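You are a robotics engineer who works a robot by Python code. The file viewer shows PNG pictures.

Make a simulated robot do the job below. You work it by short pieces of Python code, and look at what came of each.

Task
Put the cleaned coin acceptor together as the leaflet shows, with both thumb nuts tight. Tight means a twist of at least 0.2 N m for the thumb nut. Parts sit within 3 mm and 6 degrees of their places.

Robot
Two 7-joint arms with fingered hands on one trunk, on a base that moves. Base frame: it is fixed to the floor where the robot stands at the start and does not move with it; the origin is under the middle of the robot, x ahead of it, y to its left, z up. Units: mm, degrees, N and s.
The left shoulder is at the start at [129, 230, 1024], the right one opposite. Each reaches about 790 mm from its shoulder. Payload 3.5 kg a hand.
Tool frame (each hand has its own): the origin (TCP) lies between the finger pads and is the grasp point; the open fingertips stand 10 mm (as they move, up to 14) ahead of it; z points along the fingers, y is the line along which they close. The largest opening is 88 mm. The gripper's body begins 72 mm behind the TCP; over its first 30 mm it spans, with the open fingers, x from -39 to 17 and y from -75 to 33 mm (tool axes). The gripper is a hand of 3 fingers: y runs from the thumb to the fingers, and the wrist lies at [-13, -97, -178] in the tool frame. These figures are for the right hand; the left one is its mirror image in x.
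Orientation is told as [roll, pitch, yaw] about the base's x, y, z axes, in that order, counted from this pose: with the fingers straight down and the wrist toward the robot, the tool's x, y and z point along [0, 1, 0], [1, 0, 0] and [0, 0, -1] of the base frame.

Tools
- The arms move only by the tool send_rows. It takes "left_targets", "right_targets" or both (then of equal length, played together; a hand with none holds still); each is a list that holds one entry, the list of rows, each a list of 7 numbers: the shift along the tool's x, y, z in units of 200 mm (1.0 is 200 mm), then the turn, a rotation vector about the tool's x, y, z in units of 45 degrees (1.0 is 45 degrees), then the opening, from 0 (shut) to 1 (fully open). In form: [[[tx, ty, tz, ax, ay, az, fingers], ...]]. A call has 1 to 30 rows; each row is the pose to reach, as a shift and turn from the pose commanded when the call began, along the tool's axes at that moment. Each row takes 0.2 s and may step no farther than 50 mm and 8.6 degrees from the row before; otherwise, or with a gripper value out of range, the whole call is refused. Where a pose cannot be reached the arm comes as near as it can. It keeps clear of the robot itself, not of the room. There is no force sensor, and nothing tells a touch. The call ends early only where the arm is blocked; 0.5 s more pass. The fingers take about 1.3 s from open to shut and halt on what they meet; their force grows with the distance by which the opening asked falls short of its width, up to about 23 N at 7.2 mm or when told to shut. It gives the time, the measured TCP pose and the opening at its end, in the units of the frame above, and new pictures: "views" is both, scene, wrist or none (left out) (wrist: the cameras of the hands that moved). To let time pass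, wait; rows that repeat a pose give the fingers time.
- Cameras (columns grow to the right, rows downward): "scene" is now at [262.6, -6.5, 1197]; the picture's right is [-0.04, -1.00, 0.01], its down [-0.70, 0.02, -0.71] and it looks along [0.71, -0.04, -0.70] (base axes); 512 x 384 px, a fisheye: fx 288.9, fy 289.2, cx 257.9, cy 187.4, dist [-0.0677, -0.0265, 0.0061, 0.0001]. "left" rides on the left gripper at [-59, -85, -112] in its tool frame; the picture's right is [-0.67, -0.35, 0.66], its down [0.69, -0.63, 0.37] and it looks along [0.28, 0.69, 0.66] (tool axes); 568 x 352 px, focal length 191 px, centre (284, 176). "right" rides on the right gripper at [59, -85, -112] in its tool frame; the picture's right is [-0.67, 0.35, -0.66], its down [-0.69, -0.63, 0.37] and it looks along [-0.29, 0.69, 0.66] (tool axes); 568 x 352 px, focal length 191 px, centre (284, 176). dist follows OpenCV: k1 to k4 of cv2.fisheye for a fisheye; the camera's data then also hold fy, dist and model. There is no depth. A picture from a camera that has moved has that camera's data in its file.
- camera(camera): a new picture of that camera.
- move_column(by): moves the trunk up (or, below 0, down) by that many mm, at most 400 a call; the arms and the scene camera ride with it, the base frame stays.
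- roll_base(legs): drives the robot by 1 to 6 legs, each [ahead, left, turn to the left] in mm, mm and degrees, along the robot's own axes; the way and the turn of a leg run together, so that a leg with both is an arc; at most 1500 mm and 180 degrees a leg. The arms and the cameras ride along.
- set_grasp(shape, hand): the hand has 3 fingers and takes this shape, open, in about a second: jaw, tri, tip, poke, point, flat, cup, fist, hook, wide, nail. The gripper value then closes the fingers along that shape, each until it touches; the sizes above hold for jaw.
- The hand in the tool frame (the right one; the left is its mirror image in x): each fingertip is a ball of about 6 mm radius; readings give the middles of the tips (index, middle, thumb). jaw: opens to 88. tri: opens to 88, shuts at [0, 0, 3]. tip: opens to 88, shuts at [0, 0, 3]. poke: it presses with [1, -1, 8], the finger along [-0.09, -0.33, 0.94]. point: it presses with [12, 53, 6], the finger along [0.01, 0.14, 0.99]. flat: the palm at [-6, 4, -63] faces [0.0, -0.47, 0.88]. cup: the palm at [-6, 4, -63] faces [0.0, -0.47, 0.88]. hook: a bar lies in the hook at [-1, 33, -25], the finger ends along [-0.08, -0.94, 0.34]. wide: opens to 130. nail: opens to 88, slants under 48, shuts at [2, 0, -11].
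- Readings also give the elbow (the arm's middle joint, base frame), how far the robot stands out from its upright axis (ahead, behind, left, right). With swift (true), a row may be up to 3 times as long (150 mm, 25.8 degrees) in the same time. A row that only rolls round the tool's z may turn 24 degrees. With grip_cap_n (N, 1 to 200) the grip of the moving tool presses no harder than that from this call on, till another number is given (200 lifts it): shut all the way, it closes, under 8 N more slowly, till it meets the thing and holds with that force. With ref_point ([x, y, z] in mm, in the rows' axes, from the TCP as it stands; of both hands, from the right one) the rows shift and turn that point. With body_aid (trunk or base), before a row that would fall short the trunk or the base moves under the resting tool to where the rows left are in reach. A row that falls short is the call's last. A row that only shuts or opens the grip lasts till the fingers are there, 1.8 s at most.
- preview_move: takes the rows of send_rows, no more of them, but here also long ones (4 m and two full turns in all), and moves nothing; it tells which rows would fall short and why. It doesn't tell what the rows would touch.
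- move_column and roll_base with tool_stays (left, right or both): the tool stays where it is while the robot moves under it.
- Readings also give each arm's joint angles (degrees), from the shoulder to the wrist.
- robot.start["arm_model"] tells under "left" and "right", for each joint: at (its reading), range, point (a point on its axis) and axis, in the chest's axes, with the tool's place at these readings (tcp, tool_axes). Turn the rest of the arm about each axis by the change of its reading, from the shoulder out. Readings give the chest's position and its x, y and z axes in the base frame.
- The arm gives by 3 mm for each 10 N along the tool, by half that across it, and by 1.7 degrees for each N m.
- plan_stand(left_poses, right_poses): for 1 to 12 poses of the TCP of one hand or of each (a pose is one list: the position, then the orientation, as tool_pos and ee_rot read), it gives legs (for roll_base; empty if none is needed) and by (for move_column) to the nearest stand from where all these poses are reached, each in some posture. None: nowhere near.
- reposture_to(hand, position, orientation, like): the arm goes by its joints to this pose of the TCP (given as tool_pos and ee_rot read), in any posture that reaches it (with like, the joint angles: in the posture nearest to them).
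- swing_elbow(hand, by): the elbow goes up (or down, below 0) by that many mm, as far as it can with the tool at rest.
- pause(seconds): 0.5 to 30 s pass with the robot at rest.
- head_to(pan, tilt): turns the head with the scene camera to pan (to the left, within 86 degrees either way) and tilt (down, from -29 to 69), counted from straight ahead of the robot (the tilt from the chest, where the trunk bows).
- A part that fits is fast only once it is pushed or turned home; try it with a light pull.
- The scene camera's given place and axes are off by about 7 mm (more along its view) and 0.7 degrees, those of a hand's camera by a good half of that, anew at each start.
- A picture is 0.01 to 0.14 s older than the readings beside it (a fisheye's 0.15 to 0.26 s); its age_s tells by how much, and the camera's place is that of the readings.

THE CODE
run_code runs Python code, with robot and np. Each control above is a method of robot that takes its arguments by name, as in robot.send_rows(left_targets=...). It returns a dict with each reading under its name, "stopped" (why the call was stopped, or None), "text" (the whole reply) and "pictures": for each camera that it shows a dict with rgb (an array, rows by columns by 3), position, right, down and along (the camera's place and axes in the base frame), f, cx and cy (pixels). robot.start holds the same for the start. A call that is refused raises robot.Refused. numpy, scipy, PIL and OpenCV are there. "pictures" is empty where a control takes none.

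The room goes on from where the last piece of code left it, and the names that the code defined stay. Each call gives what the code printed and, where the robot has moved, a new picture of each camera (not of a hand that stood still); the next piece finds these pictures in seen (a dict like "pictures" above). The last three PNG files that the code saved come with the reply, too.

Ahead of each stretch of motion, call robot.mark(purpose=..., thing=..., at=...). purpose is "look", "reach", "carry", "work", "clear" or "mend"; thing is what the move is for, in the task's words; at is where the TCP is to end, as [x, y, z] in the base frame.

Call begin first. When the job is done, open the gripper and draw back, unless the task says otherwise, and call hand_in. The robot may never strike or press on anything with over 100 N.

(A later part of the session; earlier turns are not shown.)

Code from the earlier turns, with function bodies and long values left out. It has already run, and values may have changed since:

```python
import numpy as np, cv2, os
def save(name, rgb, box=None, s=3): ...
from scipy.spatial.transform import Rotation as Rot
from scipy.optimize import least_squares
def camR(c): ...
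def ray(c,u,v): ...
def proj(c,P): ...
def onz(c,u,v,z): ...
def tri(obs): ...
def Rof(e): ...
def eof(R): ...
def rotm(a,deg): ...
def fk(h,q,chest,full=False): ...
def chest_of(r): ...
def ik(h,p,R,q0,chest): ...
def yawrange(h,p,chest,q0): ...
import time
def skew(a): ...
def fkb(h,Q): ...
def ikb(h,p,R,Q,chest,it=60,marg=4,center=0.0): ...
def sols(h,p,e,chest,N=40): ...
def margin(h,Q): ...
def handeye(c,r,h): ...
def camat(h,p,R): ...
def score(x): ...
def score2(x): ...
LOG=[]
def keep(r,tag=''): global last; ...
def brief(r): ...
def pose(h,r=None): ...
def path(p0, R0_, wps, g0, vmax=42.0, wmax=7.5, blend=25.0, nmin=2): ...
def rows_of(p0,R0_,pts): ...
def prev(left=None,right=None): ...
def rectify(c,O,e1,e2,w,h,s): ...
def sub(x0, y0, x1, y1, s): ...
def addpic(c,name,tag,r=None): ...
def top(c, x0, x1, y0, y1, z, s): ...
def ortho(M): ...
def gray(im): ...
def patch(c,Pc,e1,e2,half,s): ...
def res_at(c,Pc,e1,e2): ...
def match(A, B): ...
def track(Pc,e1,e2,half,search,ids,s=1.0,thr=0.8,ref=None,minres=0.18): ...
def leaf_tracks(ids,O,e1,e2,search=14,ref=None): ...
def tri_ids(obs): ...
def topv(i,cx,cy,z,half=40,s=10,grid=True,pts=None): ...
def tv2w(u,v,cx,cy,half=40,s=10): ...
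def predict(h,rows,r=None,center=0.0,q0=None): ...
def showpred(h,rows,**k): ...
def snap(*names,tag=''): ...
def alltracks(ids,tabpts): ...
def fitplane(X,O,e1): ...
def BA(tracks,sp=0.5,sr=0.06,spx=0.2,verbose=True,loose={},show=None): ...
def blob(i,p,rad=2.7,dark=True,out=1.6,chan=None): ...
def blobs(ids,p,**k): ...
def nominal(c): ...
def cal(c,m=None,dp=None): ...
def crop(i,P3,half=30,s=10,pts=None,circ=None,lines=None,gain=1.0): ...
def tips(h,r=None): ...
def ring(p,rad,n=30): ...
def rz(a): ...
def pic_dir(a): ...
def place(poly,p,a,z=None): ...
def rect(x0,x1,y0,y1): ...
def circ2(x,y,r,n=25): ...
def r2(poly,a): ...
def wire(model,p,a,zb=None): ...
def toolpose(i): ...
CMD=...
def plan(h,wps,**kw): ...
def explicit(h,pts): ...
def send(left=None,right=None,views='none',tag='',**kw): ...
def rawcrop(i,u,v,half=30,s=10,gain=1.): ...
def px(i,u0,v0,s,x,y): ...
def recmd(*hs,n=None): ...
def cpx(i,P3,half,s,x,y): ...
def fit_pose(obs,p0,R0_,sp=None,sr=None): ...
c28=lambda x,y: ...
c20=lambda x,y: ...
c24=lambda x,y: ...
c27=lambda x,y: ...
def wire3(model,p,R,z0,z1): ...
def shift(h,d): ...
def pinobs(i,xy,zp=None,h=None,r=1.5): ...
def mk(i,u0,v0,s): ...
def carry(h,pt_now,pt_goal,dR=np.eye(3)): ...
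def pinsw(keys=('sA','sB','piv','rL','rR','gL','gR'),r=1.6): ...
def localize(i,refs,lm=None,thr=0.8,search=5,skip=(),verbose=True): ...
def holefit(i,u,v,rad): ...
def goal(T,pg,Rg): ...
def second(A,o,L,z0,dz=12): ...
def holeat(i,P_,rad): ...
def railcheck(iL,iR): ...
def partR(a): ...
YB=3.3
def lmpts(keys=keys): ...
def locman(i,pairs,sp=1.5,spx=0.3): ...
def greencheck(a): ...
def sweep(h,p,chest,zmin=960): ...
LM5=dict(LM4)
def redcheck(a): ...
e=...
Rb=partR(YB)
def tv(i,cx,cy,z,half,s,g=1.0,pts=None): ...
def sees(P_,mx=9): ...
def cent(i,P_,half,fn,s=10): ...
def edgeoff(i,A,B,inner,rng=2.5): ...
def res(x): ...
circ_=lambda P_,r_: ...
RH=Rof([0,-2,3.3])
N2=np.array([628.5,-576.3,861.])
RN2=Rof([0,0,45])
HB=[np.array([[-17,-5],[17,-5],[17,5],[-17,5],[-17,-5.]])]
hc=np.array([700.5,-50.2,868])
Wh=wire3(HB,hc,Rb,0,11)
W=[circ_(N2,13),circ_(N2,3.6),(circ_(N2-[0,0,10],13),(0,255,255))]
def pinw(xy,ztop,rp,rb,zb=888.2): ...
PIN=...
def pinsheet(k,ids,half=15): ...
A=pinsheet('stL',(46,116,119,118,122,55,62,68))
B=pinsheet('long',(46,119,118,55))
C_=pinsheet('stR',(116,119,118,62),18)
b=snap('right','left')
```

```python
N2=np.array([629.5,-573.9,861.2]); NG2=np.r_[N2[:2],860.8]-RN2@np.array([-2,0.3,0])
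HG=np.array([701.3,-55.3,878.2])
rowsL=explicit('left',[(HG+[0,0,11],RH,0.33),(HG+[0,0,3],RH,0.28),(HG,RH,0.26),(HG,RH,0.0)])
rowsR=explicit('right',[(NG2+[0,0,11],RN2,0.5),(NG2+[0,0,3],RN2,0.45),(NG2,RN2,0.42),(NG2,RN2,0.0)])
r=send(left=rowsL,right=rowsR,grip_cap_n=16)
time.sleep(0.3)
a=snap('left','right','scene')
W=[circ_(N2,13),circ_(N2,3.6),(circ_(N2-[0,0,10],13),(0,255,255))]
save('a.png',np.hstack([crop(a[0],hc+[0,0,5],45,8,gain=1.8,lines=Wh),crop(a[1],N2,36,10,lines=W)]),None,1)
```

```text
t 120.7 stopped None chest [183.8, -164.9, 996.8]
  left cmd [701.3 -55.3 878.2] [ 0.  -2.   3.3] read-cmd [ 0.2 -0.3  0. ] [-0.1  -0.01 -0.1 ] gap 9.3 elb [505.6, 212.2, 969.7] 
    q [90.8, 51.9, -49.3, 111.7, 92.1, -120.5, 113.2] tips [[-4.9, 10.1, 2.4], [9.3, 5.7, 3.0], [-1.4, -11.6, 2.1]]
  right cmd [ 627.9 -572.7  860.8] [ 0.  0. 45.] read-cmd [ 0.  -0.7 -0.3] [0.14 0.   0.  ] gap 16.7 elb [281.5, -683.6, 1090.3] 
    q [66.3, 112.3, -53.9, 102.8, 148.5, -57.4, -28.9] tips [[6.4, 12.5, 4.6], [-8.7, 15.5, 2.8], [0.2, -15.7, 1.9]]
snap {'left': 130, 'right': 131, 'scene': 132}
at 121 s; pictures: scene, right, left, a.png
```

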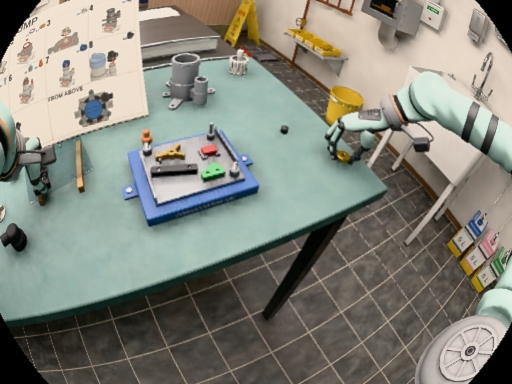

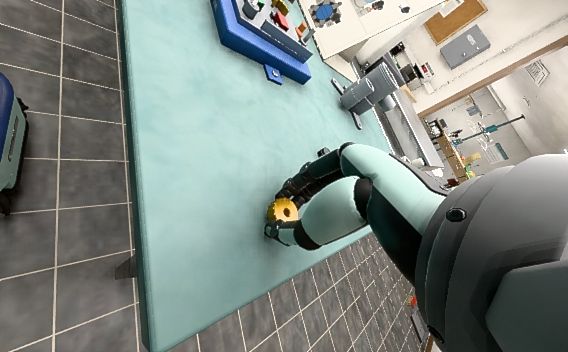

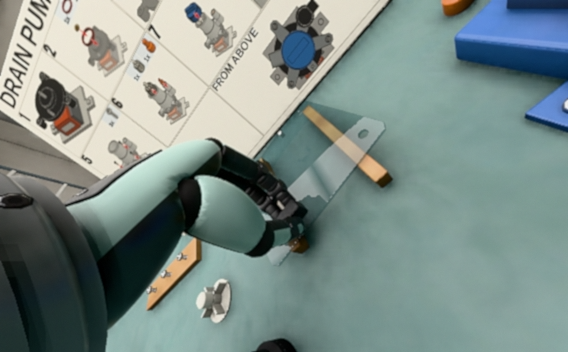

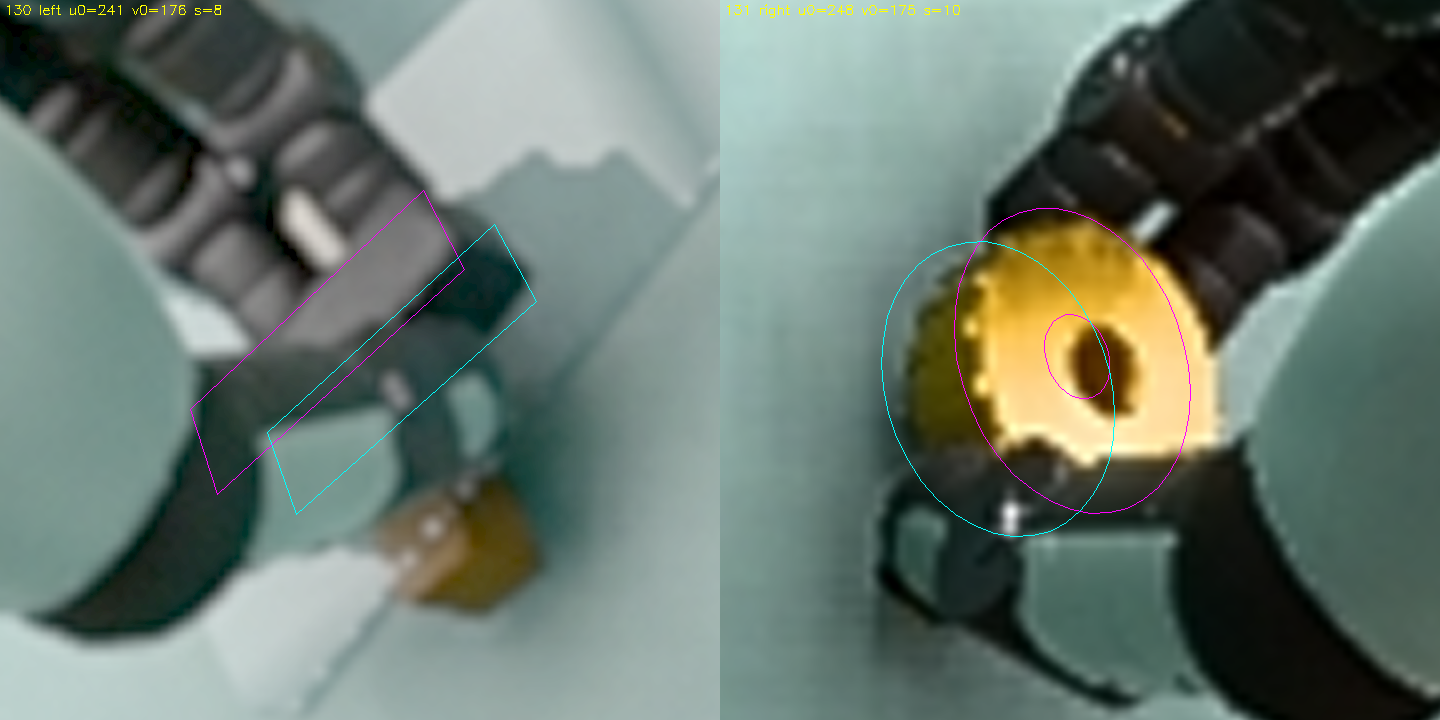

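```python
localize(132,[127,124],LM5)
save('a.png',np.hstack([tv(130,750,-75,868,90,4),tv(132,750,-75,868,90,4)]),None,1)
save('b.png',LOG[130]['rgb'],(200,60,440,300),6)
save('c.png',np.hstack([rawcrop(127,60,170,60,6),rawcrop(132,60,170,60,6)]),None,1)
```

```text
132 scene dp [-0.24 -0.34  0.32 -0.   -0.01 -0.01] {'tabL': 0.0, 'tabR': 0.0, 'bFL': 0.0, 'bFR': 0.1, 'pFR': 0.1, 'long': 0.2, 'stL': 0.1, 'bBL': 0.3, 'pFL': 0.1, 'knob': 0.0, 'stRtop': 0.2, 'bossR': 0.1, 'gLh': 0.0, 'gRh': 0.0, 'rLh': 0.2, 'rRh': 0.0, 'pivh': 0.1, 'sB': 0.1}
at 121 s; pictures: a.png, b.png, c.png
```

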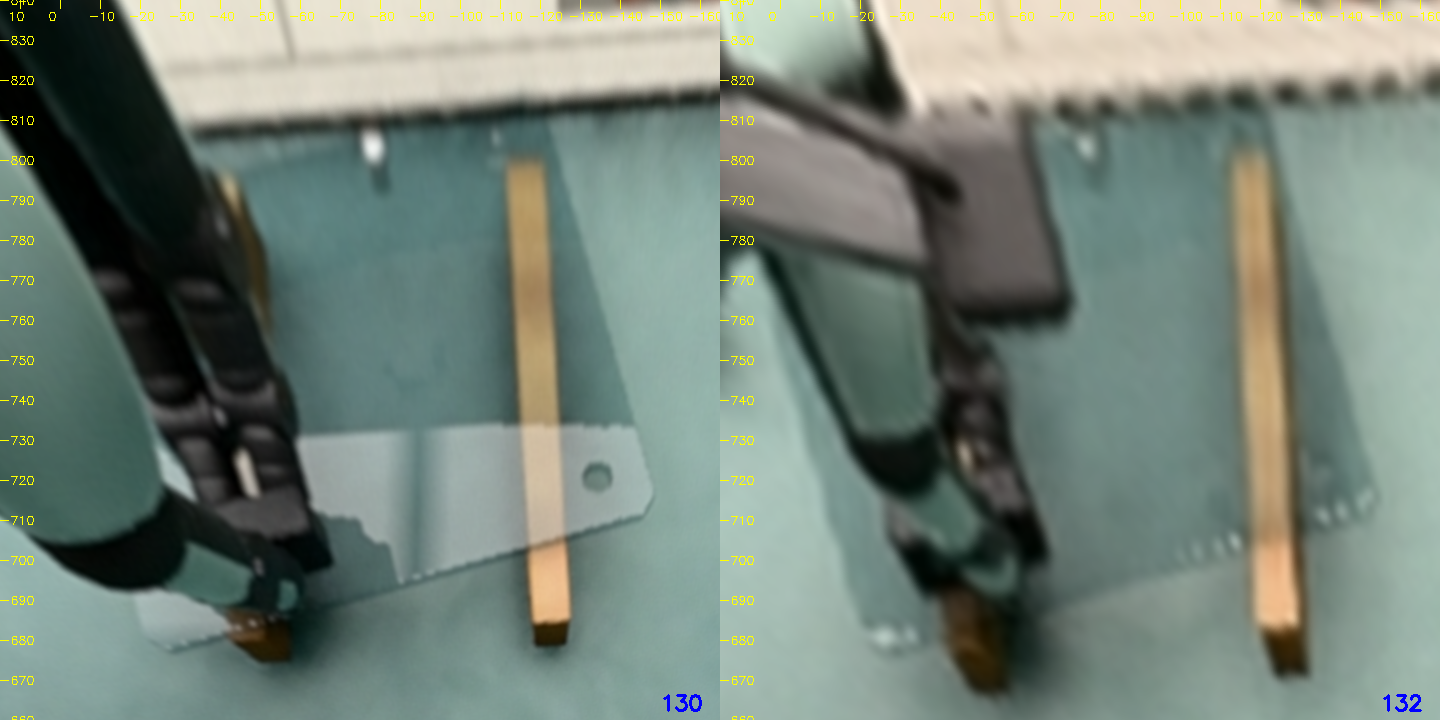

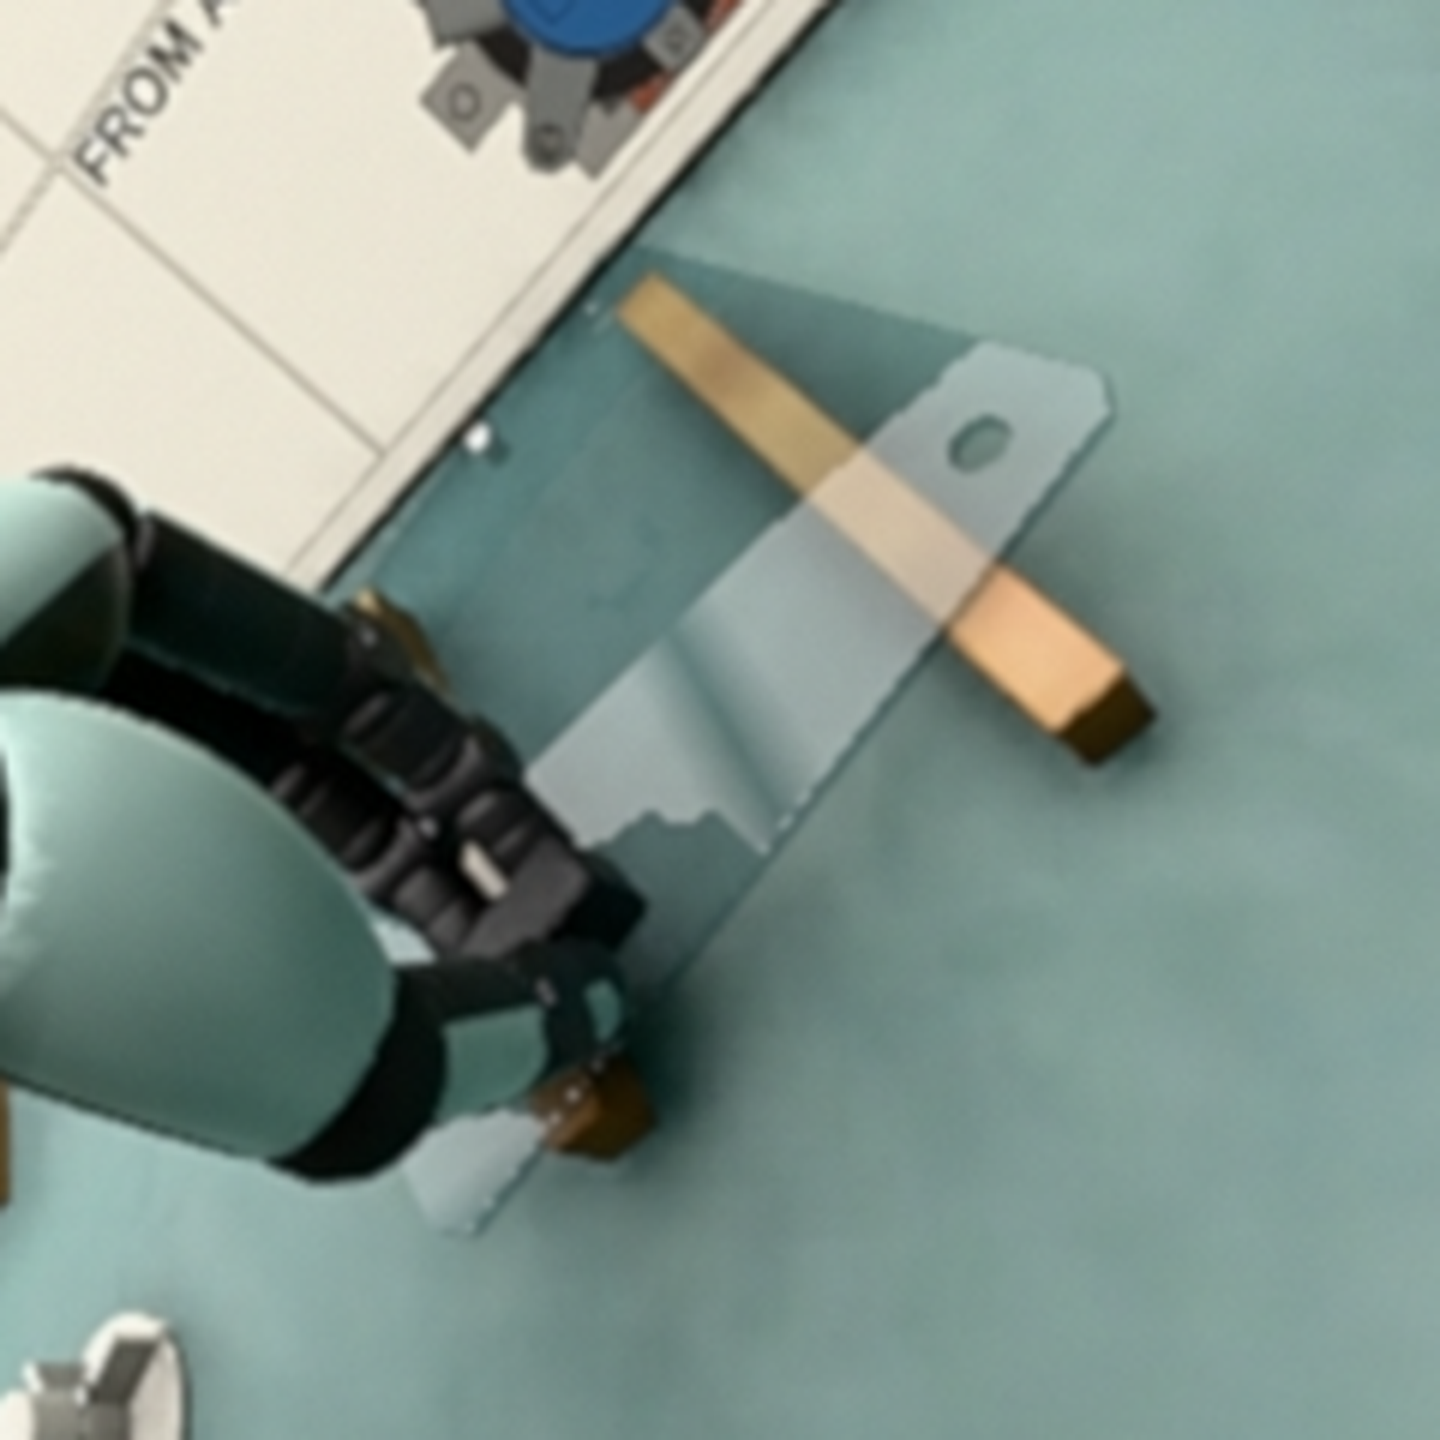

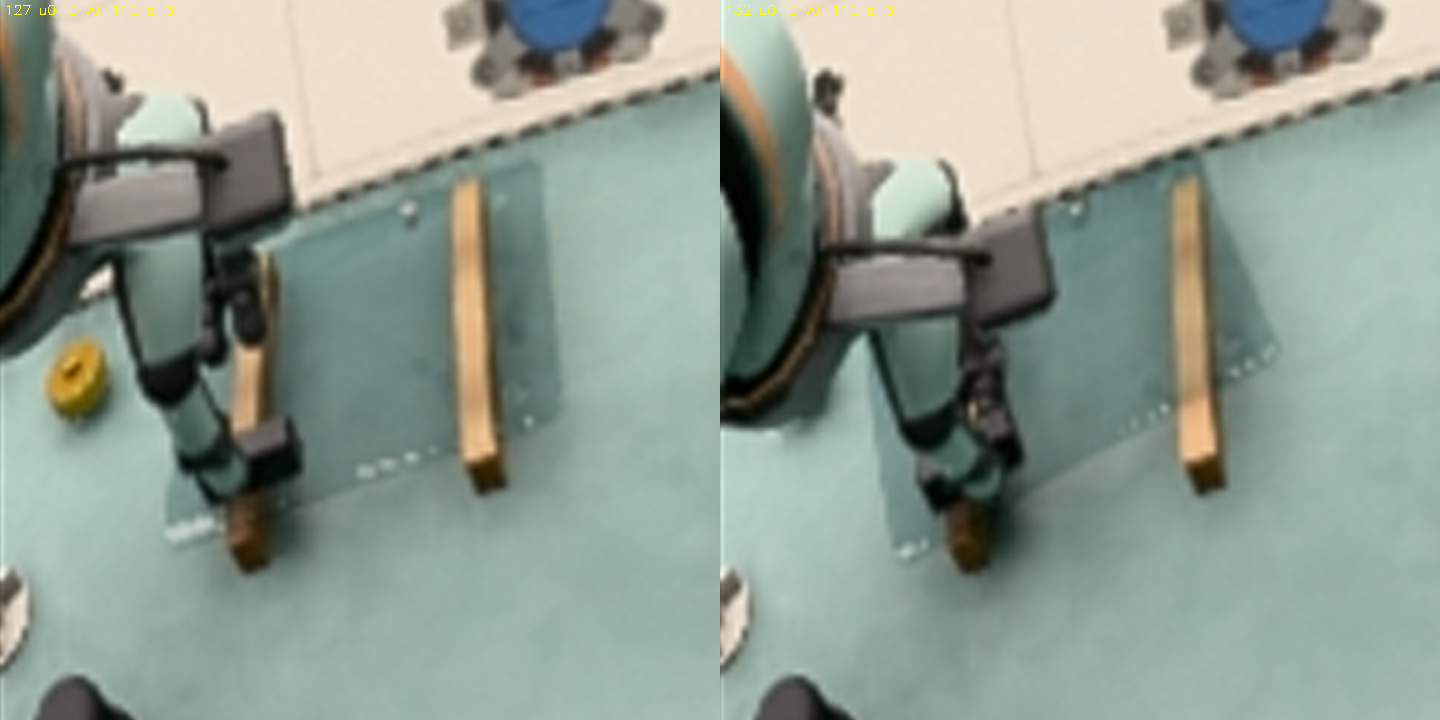

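```python
def enh(im):
    im=im.astype(np.float32); m=cv2.GaussianBlur(im,(0,0),40); return np.clip(128+3*(im-m),0,255).astype(np.uint8)
Cc=np.array([815,-115,868.])
A=crop(130,Cc,24,15); B=crop(132,Cc,18,20)
save('a.png',np.vstack([np.hstack([A,B]),np.hstack([enh(A),enh(B)])]),None,1)
# leaflet bottom edge from several views
def edge_x(i,y):
    im=top(cal(i),795,845,y-4,y+4,868,5).astype(float).mean(2).mean(1); k=np.argmin(cv2.GaussianBlur(im[None],(0,0),3)[0][15:-15])+15; X=np.array([845-k/5,y,868]); c=cal(i)['position']; return X[0],(X[0]-c[0])/(c[2]-868)
for i in (125,130,132,127,115,118,122,77,42,24,116,119): print(i,np.round(edge_x(i,-150 if i in(125,130,132,127,116,119) else -90),2),np.round(edge_x(i,-90),2))
```

```text
125 [817.4    1.47] [813.2    1.44]
130 [814.6    1.69] [809.8    1.65]
132 [817.4    1.45] [811.4    1.44]
127 [817.8    1.46] [813.     1.44]
115 [820.2    0.98] [820.2    0.98]
118 [820.2    0.98] [820.2    0.98]
122 [814.6    1.35] [814.6    1.35]
77 [814.8    1.33] [814.8    1.33]
42 [819.4    1.05] [819.4    1.05]
24 [811.4   1.6] [811.4   1.6]
116 [812.6    1.74] [808.8    1.71]
119 [820.2    1.18] [816.     1.15]
at 121 s; pictures: a.png
```

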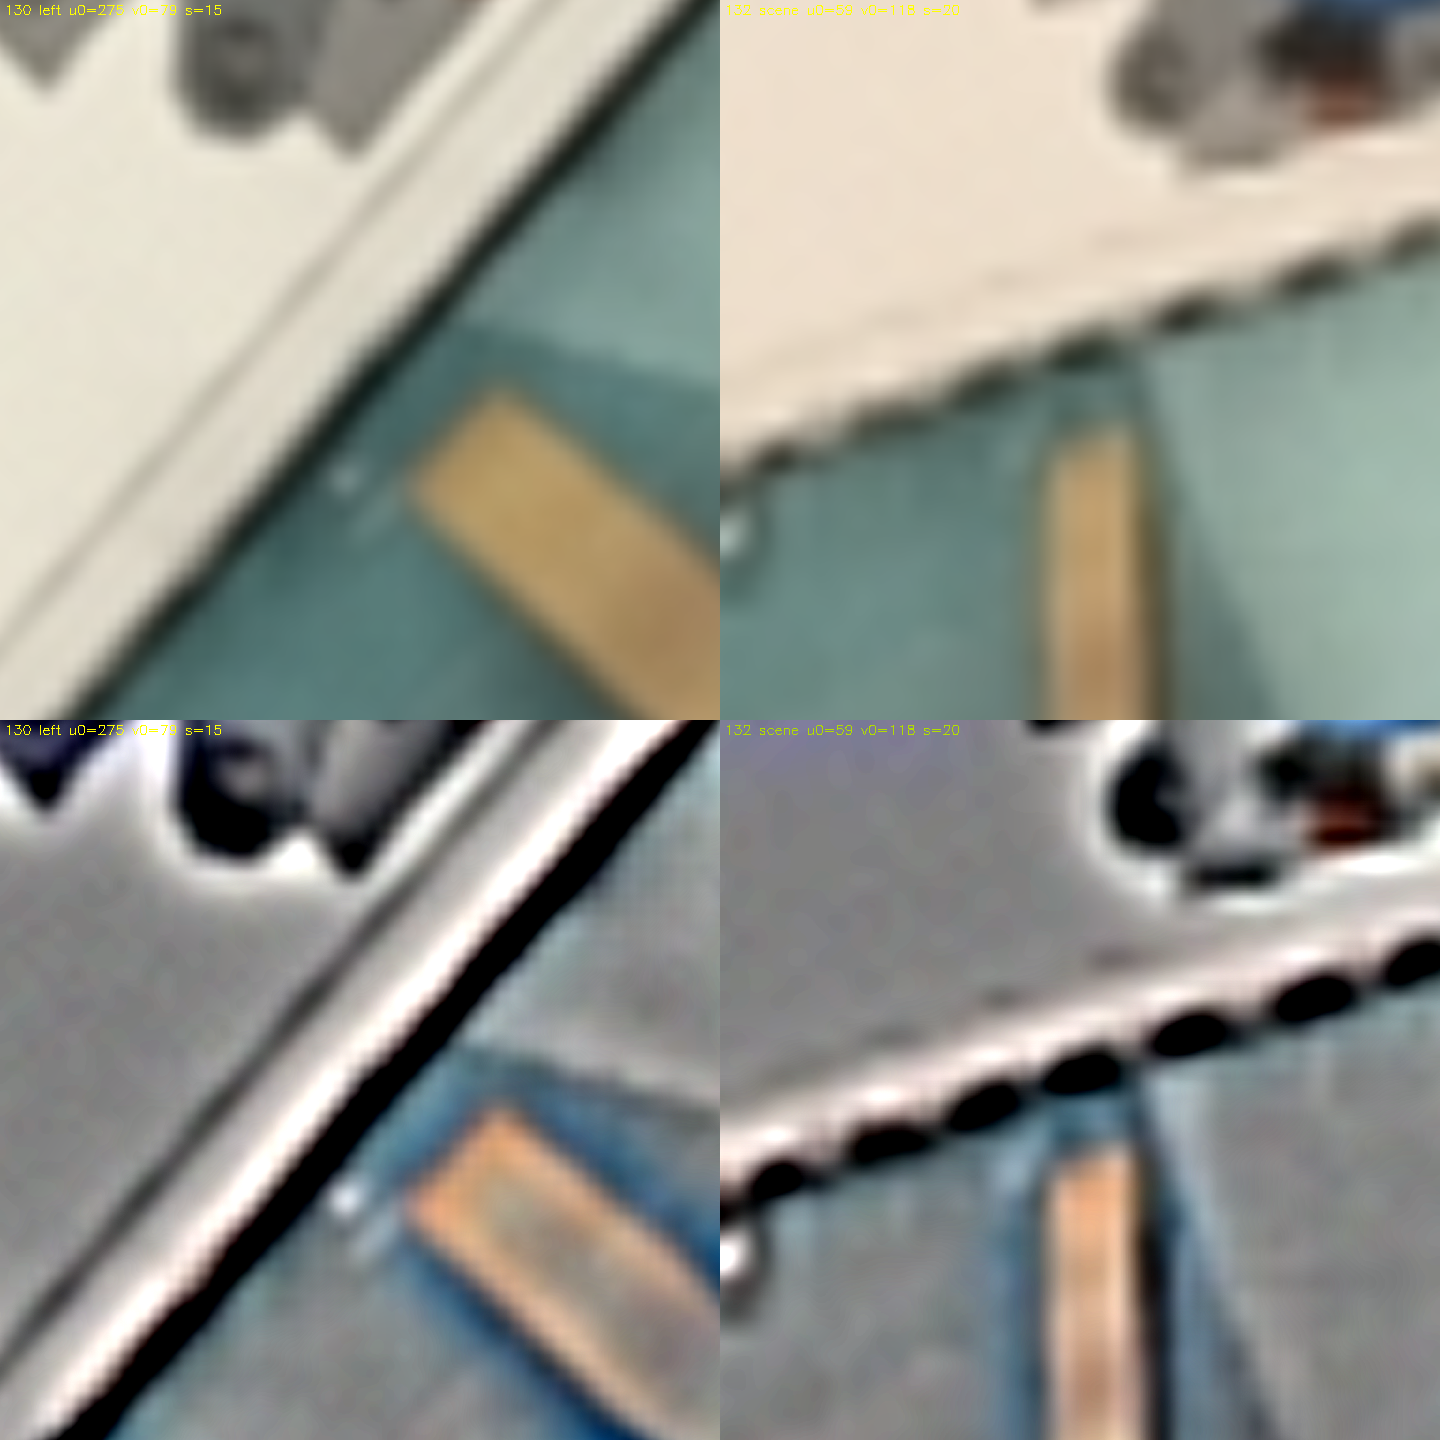

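```python
pL,RL=CMD['left']; pR,RR=CMD['right']
robot.mark(purpose='carry',thing='clear cover',at=[624,-274,901])
rowsL=explicit('left',[(pL+[0,0,3],rz(-1)@RL,0),(pL+[-1,-1,8],rz(-4)@RL,0),(pL+[-3,-3,14],rz(-8)@RL,0),(pL+[-5,-5,20],rz(-12)@RL,0)])
rowsR=explicit('right',[(pR+[0,0,3],RR,0),(pR+[0,0,8],RR,0),(pR+[1,1,14],RR,0),(pR+[3,3,20],RR,0)])
r=send(left=rowsL,right=rowsR,grip_cap_n=16)
time.sleep(0.3)
a=snap('left','right','scene')
localize(a[2],[132,127,124],LM5)
save('a.png',np.hstack([tv(a[0],740,-85,888,80,4.5),tv(a[2],740,-85,888,80,4.5)]),None,1)
save('b.png',np.hstack([rawcrop(131,284,211,36,10),rawcrop(a[1],284,211,36,10)]),None,1)
```

```text
t 122.0 stopped None chest [183.9, -164.9, 996.8]
  left cmd [696.3 -60.3 898.2] [ 0.  -2.  -8.7] read-cmd [-0.2  1.   0.5] [-0.03 -0.2  -0.1 ] gap 8.8 elb [504.3, 221.0, 968.1] 
    q [89.6, 53.0, -43.7, 112.3, 93.3, -114.6, 97.4] tips [[-5.9, 9.3, 2.3], [10.0, 6.8, 3.8], [-0.8, -11.8, 1.7]]
  right cmd [ 630.9 -569.7  880.8] [ 0.  0. 45.] read-cmd [ 1.3 -0.2 -1.2] [ 0.07  0.07 -0.  ] gap 16.6 elb [281.6, -681.3, 1088.6] 
    q [68.0, 111.9, -51.7, 101.8, 148.5, -61.6, -24.9] tips [[5.4, 12.3, 2.8], [-9.0, 14.0, 2.9], [0.2, -15.7, 1.9]]
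snap {'left': 133, 'right': 134, 'scene': 135}
135 scene dp [-0.32 -0.4   0.08 -0.    0.   -0.  ] {'tabL': 0.0, 'tabR': 0.0, 'bFL': 0.1, 'bFR': 0.1, 'pFR': 0.1, 'long': 0.0, 'stL': 0.1, 'bBL': 0.3, 'pFL': 0.1, 'knob': 0.1, 'stRtop': 0.1, 'bossR': 0.1, 'gLh': 0.0, 'gRh': 0.0, 'rLh': 0.1, 'rRh': 0.1, 'pivh': 0.1, 'sB': 0.2}
at 122 s; pictures: scene, right, left, a.png, b.png
```

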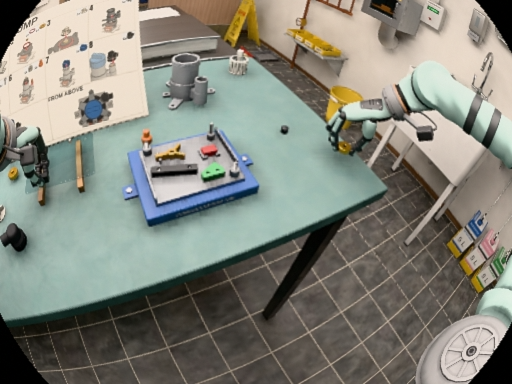

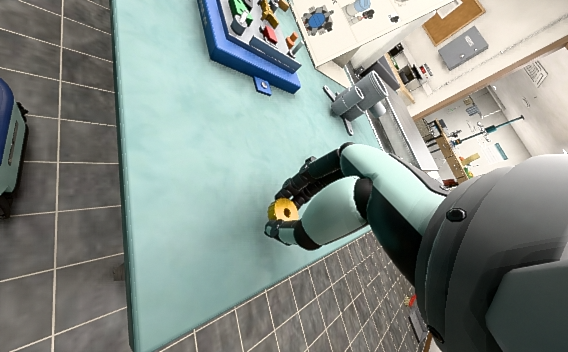

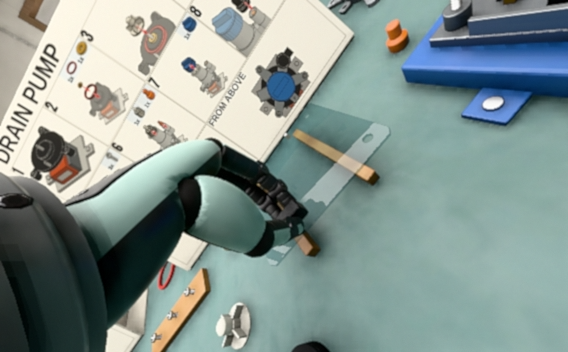

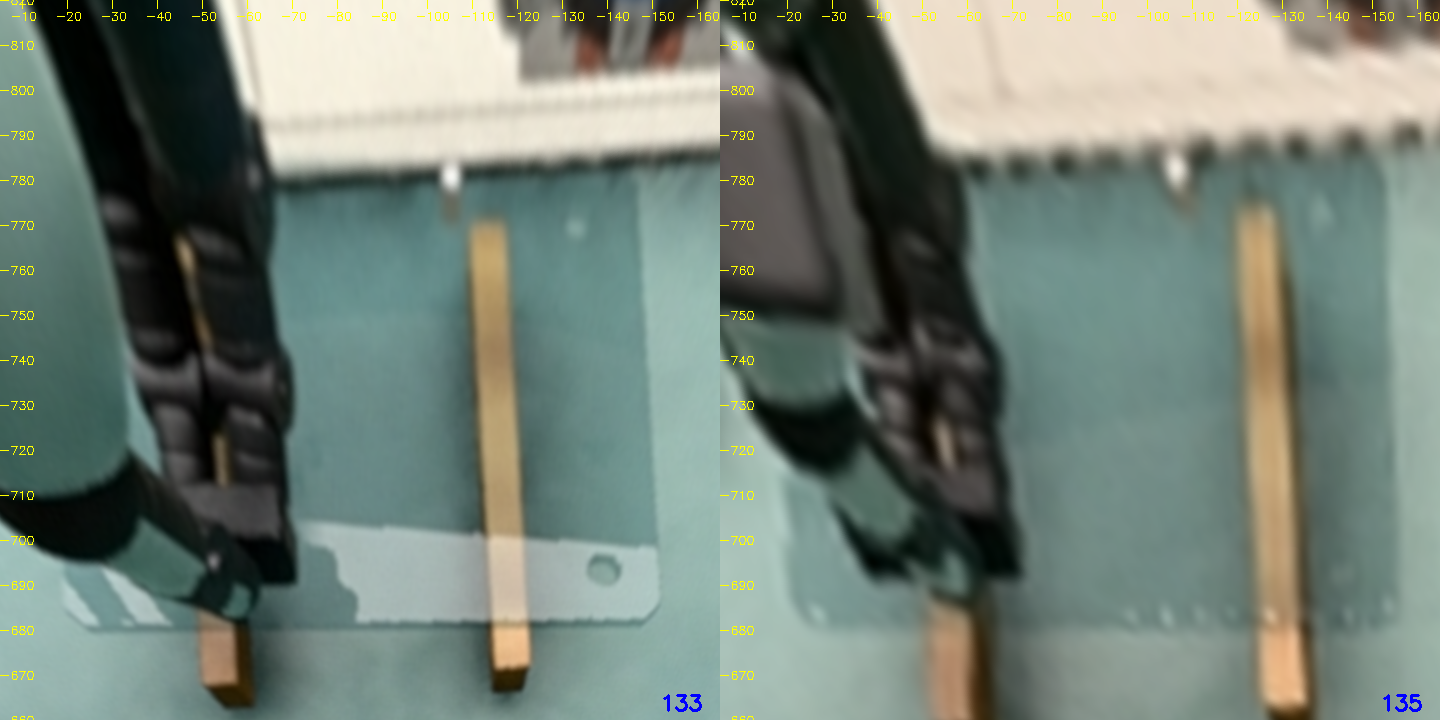

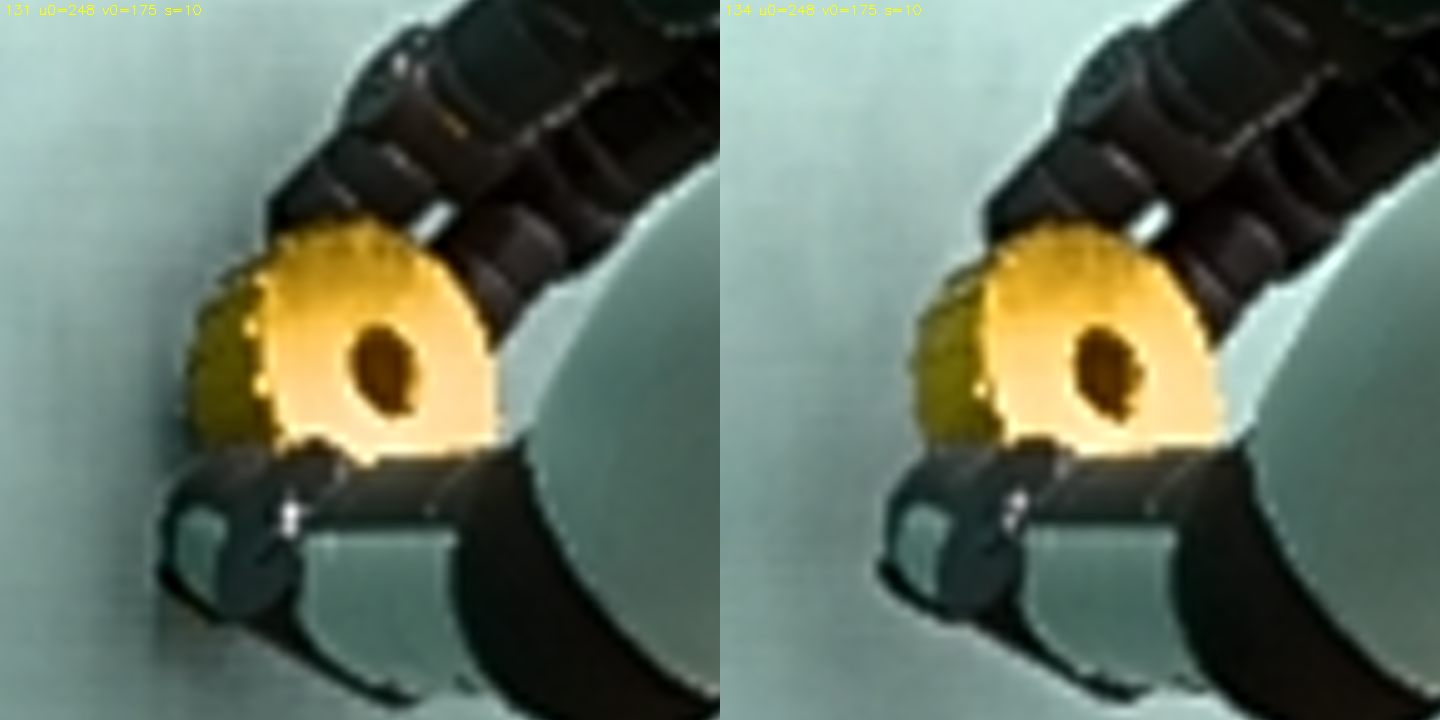

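```python
O=np.array([703.1,-135.3,868.]); Rc0=partR(3.3)
tw=lambda u,v:np.array([820-v/9,-10-u/9,868.])
loc=lambda X:Rc0.T@(X-O)
for k,uv in {'chF':(1212,1161),'chR':(1246,1112),'chR2':(1195,190),'chB':(1163,158),'hFRb':(508,1116),'BRnear':(1067,325),'pegnear':(803,325),'front2':(500,1203),'back2':(330,205),'left':(35,730)}.items(): print(k,loc(tw(*uv)))
X=tw(795,238); c=cal(125)['position']
for z in(873,874,875): print('pegtop',z,loc(c+(X-c)*(c[2]-z)/(c[2]-868)))
# peg top by triangulation from resting pictures
ob=[]
for i in (125,115,118,116,117,77,42,24):
    cc=cal(i); u,v=proj(cc,np.array([786.3,-99.3,874.]))[0]
    g=cc['rgb'].astype(float).min(2); u0,v0=int(round(u)),int(round(v)); w=g[v0-3:v0+4,u0-3:u0+4]; w=np.clip(w-(0.5*w.max()+0.5*np.median(w)),0,None); yy,xx=np.mgrid[-3:4,-3:4]
    ob.append((i,u0+(w*xx).sum()/w.sum(),v0+(w*yy).sum()/w.sum()))
X,e=tri_ids(ob); print(X,loc(X),e)
save('a.png',np.hstack([crop(133,np.array([700,-125,886.]),36,10,gain=1.2),crop(133,np.array([775,-120,882.]),36,10,gain=1.2)]),None,1)
save('b.png',np.hstack([crop(133,np.array([690,-45,888.]),36,10,gain=1.4),crop(135,np.array([735,-85,885.]),45,8,gain=1.0)]),None,1)
```

```text
chF [  8.65 -12.62   0.  ]
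chR [12.74 -7.4   0.  ]
chR2 [12.98 95.2   0.  ]
chB [ 9.63 98.95  0.  ]
hFRb [-69.15  -3.12   0.  ]
BRnear [-2.08 81.04  0.  ]
pegnear [-31.37  82.73   0.  ]
front2 [-70.59 -12.72   0.  ]
back2 [-83.07  99.07   0.  ]
left [-119.15   42.72    0.  ]
pegtop 873 [-31.33  85.95   5.  ]
pegtop 874 [-31.26  84.65   6.  ]
pegtop 875 [-31.18  83.36   7.  ]
Traceback (most recent call last):
  File "code115", line 12, in <module>
    g=cc['rgb'].astype(float).min(2); u0,v0=int(round(u)),int(round(v)); w=g[v0-3:v0+4,u0-3:u0+4]; w=np.clip(w-(0.5*w.max()+0.5*np.median(w)),0,None); yy,xx=np.mgrid[-3:4,-3:4]
                                                                                                                    ~~~~~^^
ValueError: zero-size array to reduction operation maximum which has no identity
at 122 s; pictures: none, as the robot has not moved
```

```python
def bright(i,P_,k=3):
    cc=cal(i); u,v=proj(cc,np.asarray(P_,float))[0]
    g=cc['rgb'].astype(float).min(2); u0,v0=int(round(u)),int(round(v)); w=g[max(v0-k,0):v0+k+1,max(u0-k,0):u0+k+1]
    if w.shape!=(2*k+1,2*k+1): return None
    w=np.clip(w-(0.5*w.max()+0.5*np.median(w)),0,None); yy,xx=np.mgrid[-k:k+1,-k:k+1]
    return (i,u0+(w*xx).sum()/w.sum(),v0+(w*yy).sum()/w.sum())
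ob=[o for o in (bright(i,[786.3,-99.3,874.]) for i in (125,115,118,116,117,77,42,24)) if o]
X,e=tri_ids(ob); print(X,loc(X),[o[0] for o in ob],e)
save('a.png',np.hstack([crop(133,np.array([700,-125,886.]),36,10,gain=1.2),crop(133,np.array([775,-120,882.]),36,10,gain=1.2)]),None,1)
save('b.png',np.hstack([crop(133,np.array([690,-45,888.]),36,10,gain=1.4),crop(135,np.array([735,-85,885.]),45,8,gain=1.0)]),None,1)
```

```text
[789.2  -99.03 872.05] [-31.26  88.05   4.05] [125, 115, 118, 117, 77, 42, 24] [array([-0.1, -0.7]), array([-0.1, -0. ]), array([0.1, 0.5]), array([0.4, 0.4]), array([-0.1,  0.7]), array([-0.1,  0.1]), array([0.1, 0.2])]
at 122 s; pictures: a.png, b.png
```

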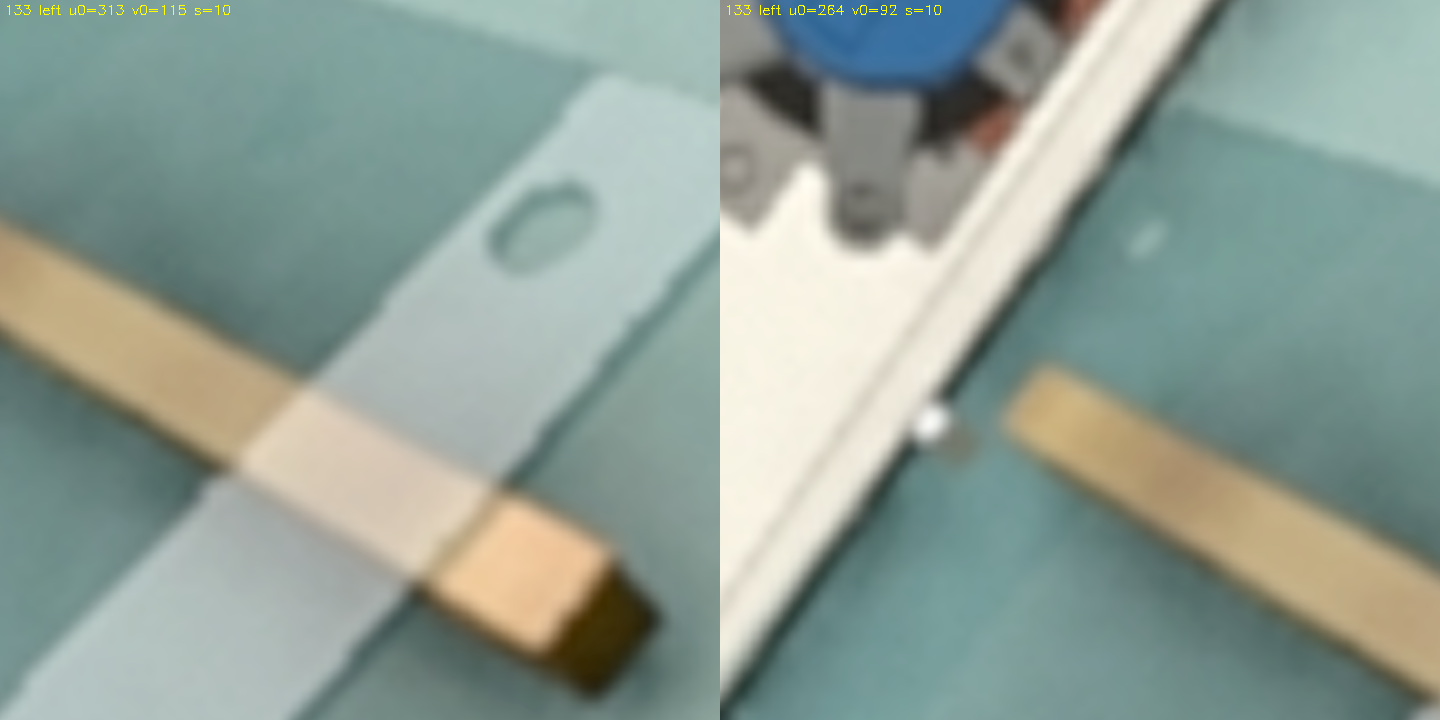

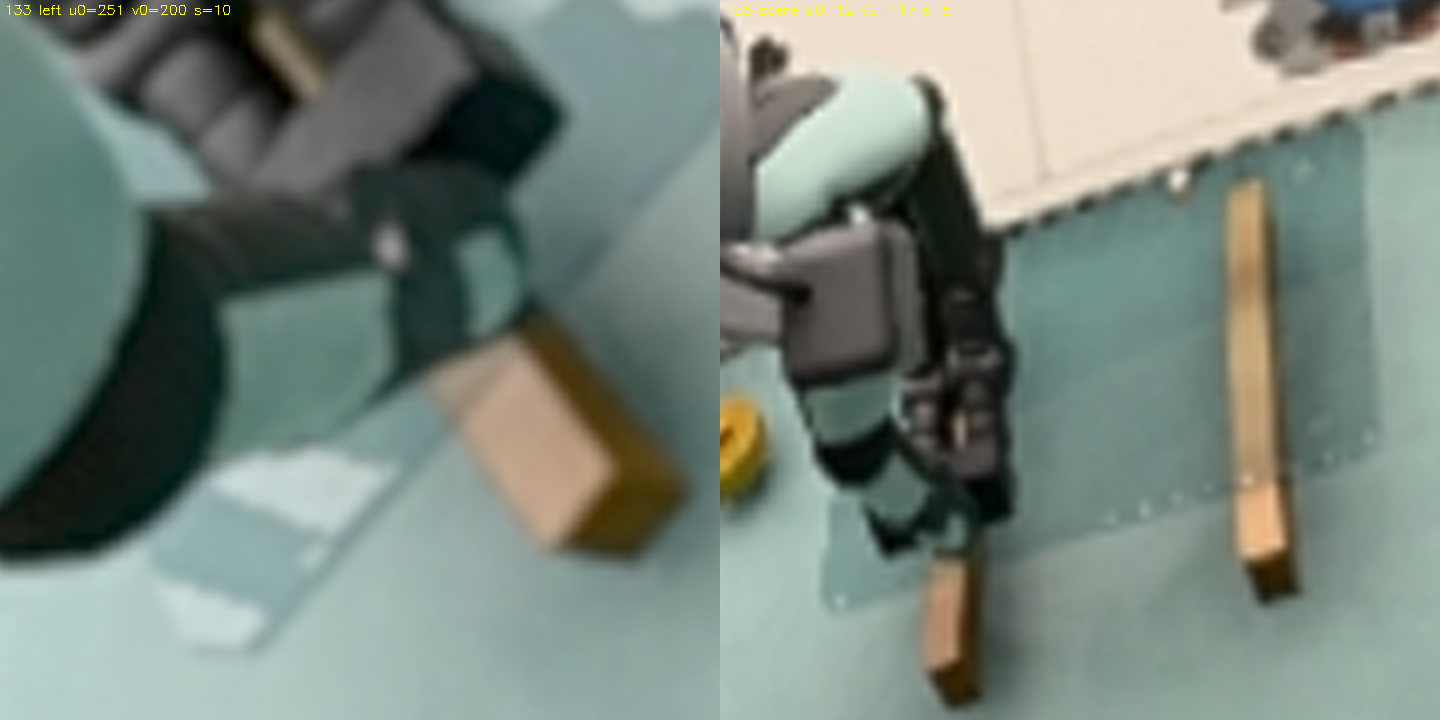

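```python
XL,XR,YF,YK,ch=-119.4,12.9,-12.7,99.1,4.5
OUT=np.array([[XL+ch,YF],[XR-ch,YF],[XR,YF+ch],[XR,YK-ch],[XR-ch,YK],[XL+ch,YK],[XL,YK-ch],[XL,YF+ch],[XL+ch,YF]])
c2=lambda c_,r_:np.array(c_)+r_*np.c_[np.cos(np.linspace(0,2*np.pi,25)),np.sin(np.linspace(0,2*np.pi,25))]
HBR=np.array([-2.1,85.2]); HBL=np.array([-106.8,87.2]); PEG=np.array([-31.3,85.5,5.4])
def covw(p,R):
    f=lambda q,z:p+np.c_[q,np.full(len(q),z)]@R.T
    hb=np.array([[-69.2,-3.1],[-69.2,6.9],[-102.2,6.9],[-102.2,-3.1],[-69.2,-3.1]])
    return [f(OUT,0),f(c2([0,0],3.7),0),f(c2(HBR,3.2),0),f(c2(HBL,3.7),0),f(c2(PEG[:2],2.1),PEG[2]),f(hb,10.5),(f(c2([0,0],3.7),-3),(0,255,255)),(f(c2(HBR,3.2),-3),(0,255,255)),(f(c2(HBL,3.7),-3),(0,255,255))]
EDG={'F':([XL,YF,-1],[XR,YF,-1]),'R':([XR,YF,0],[XR,YK,0]),'L':([XL,YF,0],[XL,YK,0]),'B':([XL,YK,0],[XR,YK,0]),'Rb':([XR,YF,-3],[XR,YK,-3]),'Lb':([XL,YF,-3],[XL,YK,-3]),'Fb':([XL,YF,-3],[XR,YF,-3]),'Ft':([XL,YF,0],[XR,YF,0])}
def fitcov(obs,p0,R0_,sp=None,sr=None,show=True):
    def f(x):
        R=Rot.from_rotvec(x[3:],degrees=True).as_matrix()@R0_; p=p0+x[:3]; e=[]
        for m,o in obs:
            c=cal(o[0])
            if isinstance(m,str):
                A,B=[p+R@np.array(q,float) for q in EDG[m]]; uv=proj(c,A+(B-A)*np.linspace(-.05,1.05,45)[:,None]); k=min(max(np.linalg.norm(uv-o[1:],axis=1).argmin(),1),43); d=uv[k+1]-uv[k-1]; d/=np.linalg.norm(d); q=np.array(o[1:])-uv[k]; e.append([d[0]*q[1]-d[1]*q[0]])
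            else: e.append(proj(c,p+R@np.array(m,float))[0]-o[1:])
        e=np.concatenate(e)
        if sp is not None: e=np.r_[e,0.3*x[:3]/sp]
        if sr is not None: e=np.r_[e,0.3*x[3:]/sr]
        return e
    s=least_squares(f,np.zeros(6)); R=Rot.from_rotvec(s.x[3:],degrees=True).as_matrix()@R0_
    if show: print('res',s.fun.round(1),'sd',np.sqrt(np.diag(np.linalg.inv(s.jac.T@s.jac)))*0.3)
    return p0+s.x[:3],R
m1=mk(133,313,115,10); m2=mk(133,264-72,92,10); m3=mk(133,251,200,10); m4=mk(135,12-90,117,8)
obs=[((0,0,0),m1(543,228)),(PEG,m2(931,422)),((HBR[0],HBR[1],-1.5),m2(1146,240)),((-69.2,-3.1,0),m3(567,120)),((XL+ch,YF,-1),m3(258,650)),('Ft',m1(300,700)),('Ft',m1(690,255)),('R',m2(1200,113)),('R',m2(1420,185)),('R',m1(380,5)),
 (PEG,m4(1178,181)),('Rb',m4(1364,150)),('Rb',m4(1381,420)),('F',m4(1060,548)),('F',m4(1330,468)),('F',m4(880,603)),('L',m4(820,580))]
pc,Rc=fitcov(obs,np.array([694,-139,887.]),partR(1))
print(pc,Rot.from_matrix(Rc@partR(YB).T).as_rotvec(degrees=True), 'BR',pc+Rc@np.r_[HBR,0],'BL',pc+Rc@np.r_[HBL,0])
W=covw(pc,Rc)
save('a.png',np.hstack([crop(133,pc+[35,45,0],90,4,gain=1.2,lines=W),crop(135,pc+[35,45,0],45,8,lines=W)]),None,1)
```

```text
res [-1.  -0.2  0.3 -0.1 -0.2  0.3  0.3 -0.8 -0.1 -0.3 -1.  -0.6  0.1 -0.5 -0.4 -0.4  0.5  0.8  1.2  0.4 -0.1  0.3 -0. ] sd [0.21 0.15 0.29 0.24 0.19 0.15]
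[ 696.64 -139.89  884.85] [ 1.99  2.71 -1.13] BR [ 781.61 -134.5   881.05] BL [779.74 -29.87 884.83]
at 122 s; pictures: a.png
```

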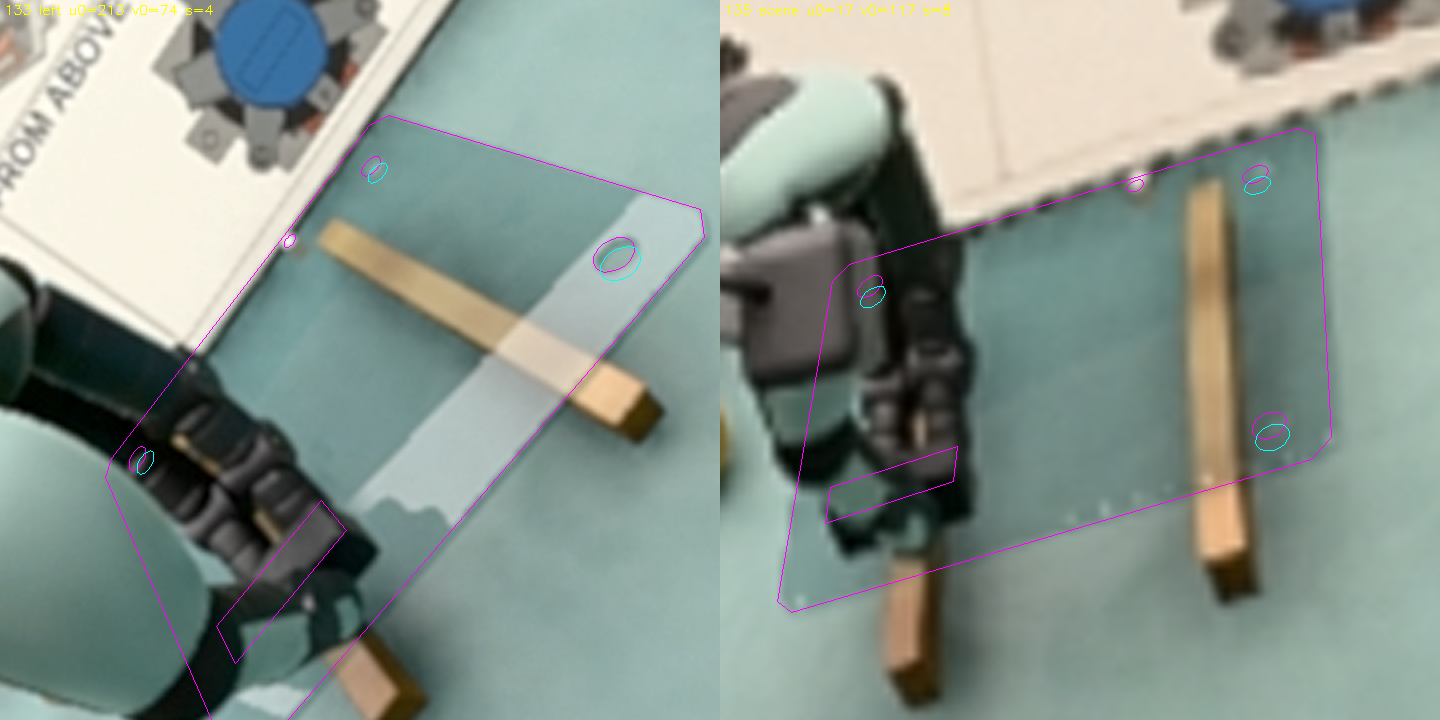

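```python
p,R=CMD['left']; pt,Rt=toolpose(133)
covT=(Rt.T@(pc-pt),Rt.T@Rc)
stR=np.array([626.8,-355.2]); LP=np.array([712.2,-348.1]); stL=np.array([708.96,-242.85])
# best rigid fit of the three holes to the pins
def covgoal(z):
    s=least_squares(lambda x:np.concatenate([(x[:2]+(partR(x[2])@np.r_[h,0])[:2]-q)*w for h,q,w in(([0,0],stR,1),(HBR,LP,1.5),(HBL,stL,1))]),[627,-355,3.3]); return np.r_[s.x[:2],z],partR(s.x[2]),s
pg,Rg,s=covgoal(921); print(s.x,s.fun)
pT,RT=goal(covT,pg,Rg); print(pT,eof(RT))
rowsL=plan('left',[(np.array([684,-95,945.]),RT,0),(pT+[0,0,12],RT,0),(pT,RT,0,12)],vmax=28)
RO=Rof([0,0,78]); pO=np.array([735,-418,918.])
rowsR=plan('right',[(np.array([650,-540,915.]),Rof([0,0,52]),0),(pO,RO,0)],vmax=22)
print(len(rowsL),len(rowsR)); showpred('left',rowsL); showpred('right',rowsR); print(prev(rowsL,rowsR))
```

```text
[ 627.21 -354.7     3.05] [ 0.41  0.5  -0.03  0.04 -0.36 -0.56]
[ 624.91 -273.94  931.93] [-1.57 -5.18 -7.82]
11 10
left pred q [ 114.   24.  -61.  100.   98. -125.  129.] err 0.0 elbow end [ 541.   39. 1038.] min elbow z 977
right pred q [  93.   71.  -49.   74.  147. -100.  -20.] err 0.0 elbow end [ 464. -605. 1018.] min elbow z 1018
11 rows: every row is in reach
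left fingertips at the last pose, as now bent (base frame): [[633.0, -282.0, 931.0], [632.0, -267.0, 928.0], [614.0, -274.0, 929.0]]
right fingertips at the last pose, as now bent (base frame): [[731.0, -405.0, 915.0], [746.0, -406.0, 915.0], [731.0, -434.0, 916.0]]
every row is in reach
left fingertips at the last pose, as now bent (base frame): [[633.0, -282.0, 931.0], [632.0, -267.0, 928.0], [614.0, -274.0, 929.0]]
right fingertips at the last pose, as now bent (base frame): [[731.0, -405.0, 915.0], [746.0, -406.0, 915.0], [731.0, -434.0, 916.0]]
at 122 s; pictures: scene
```

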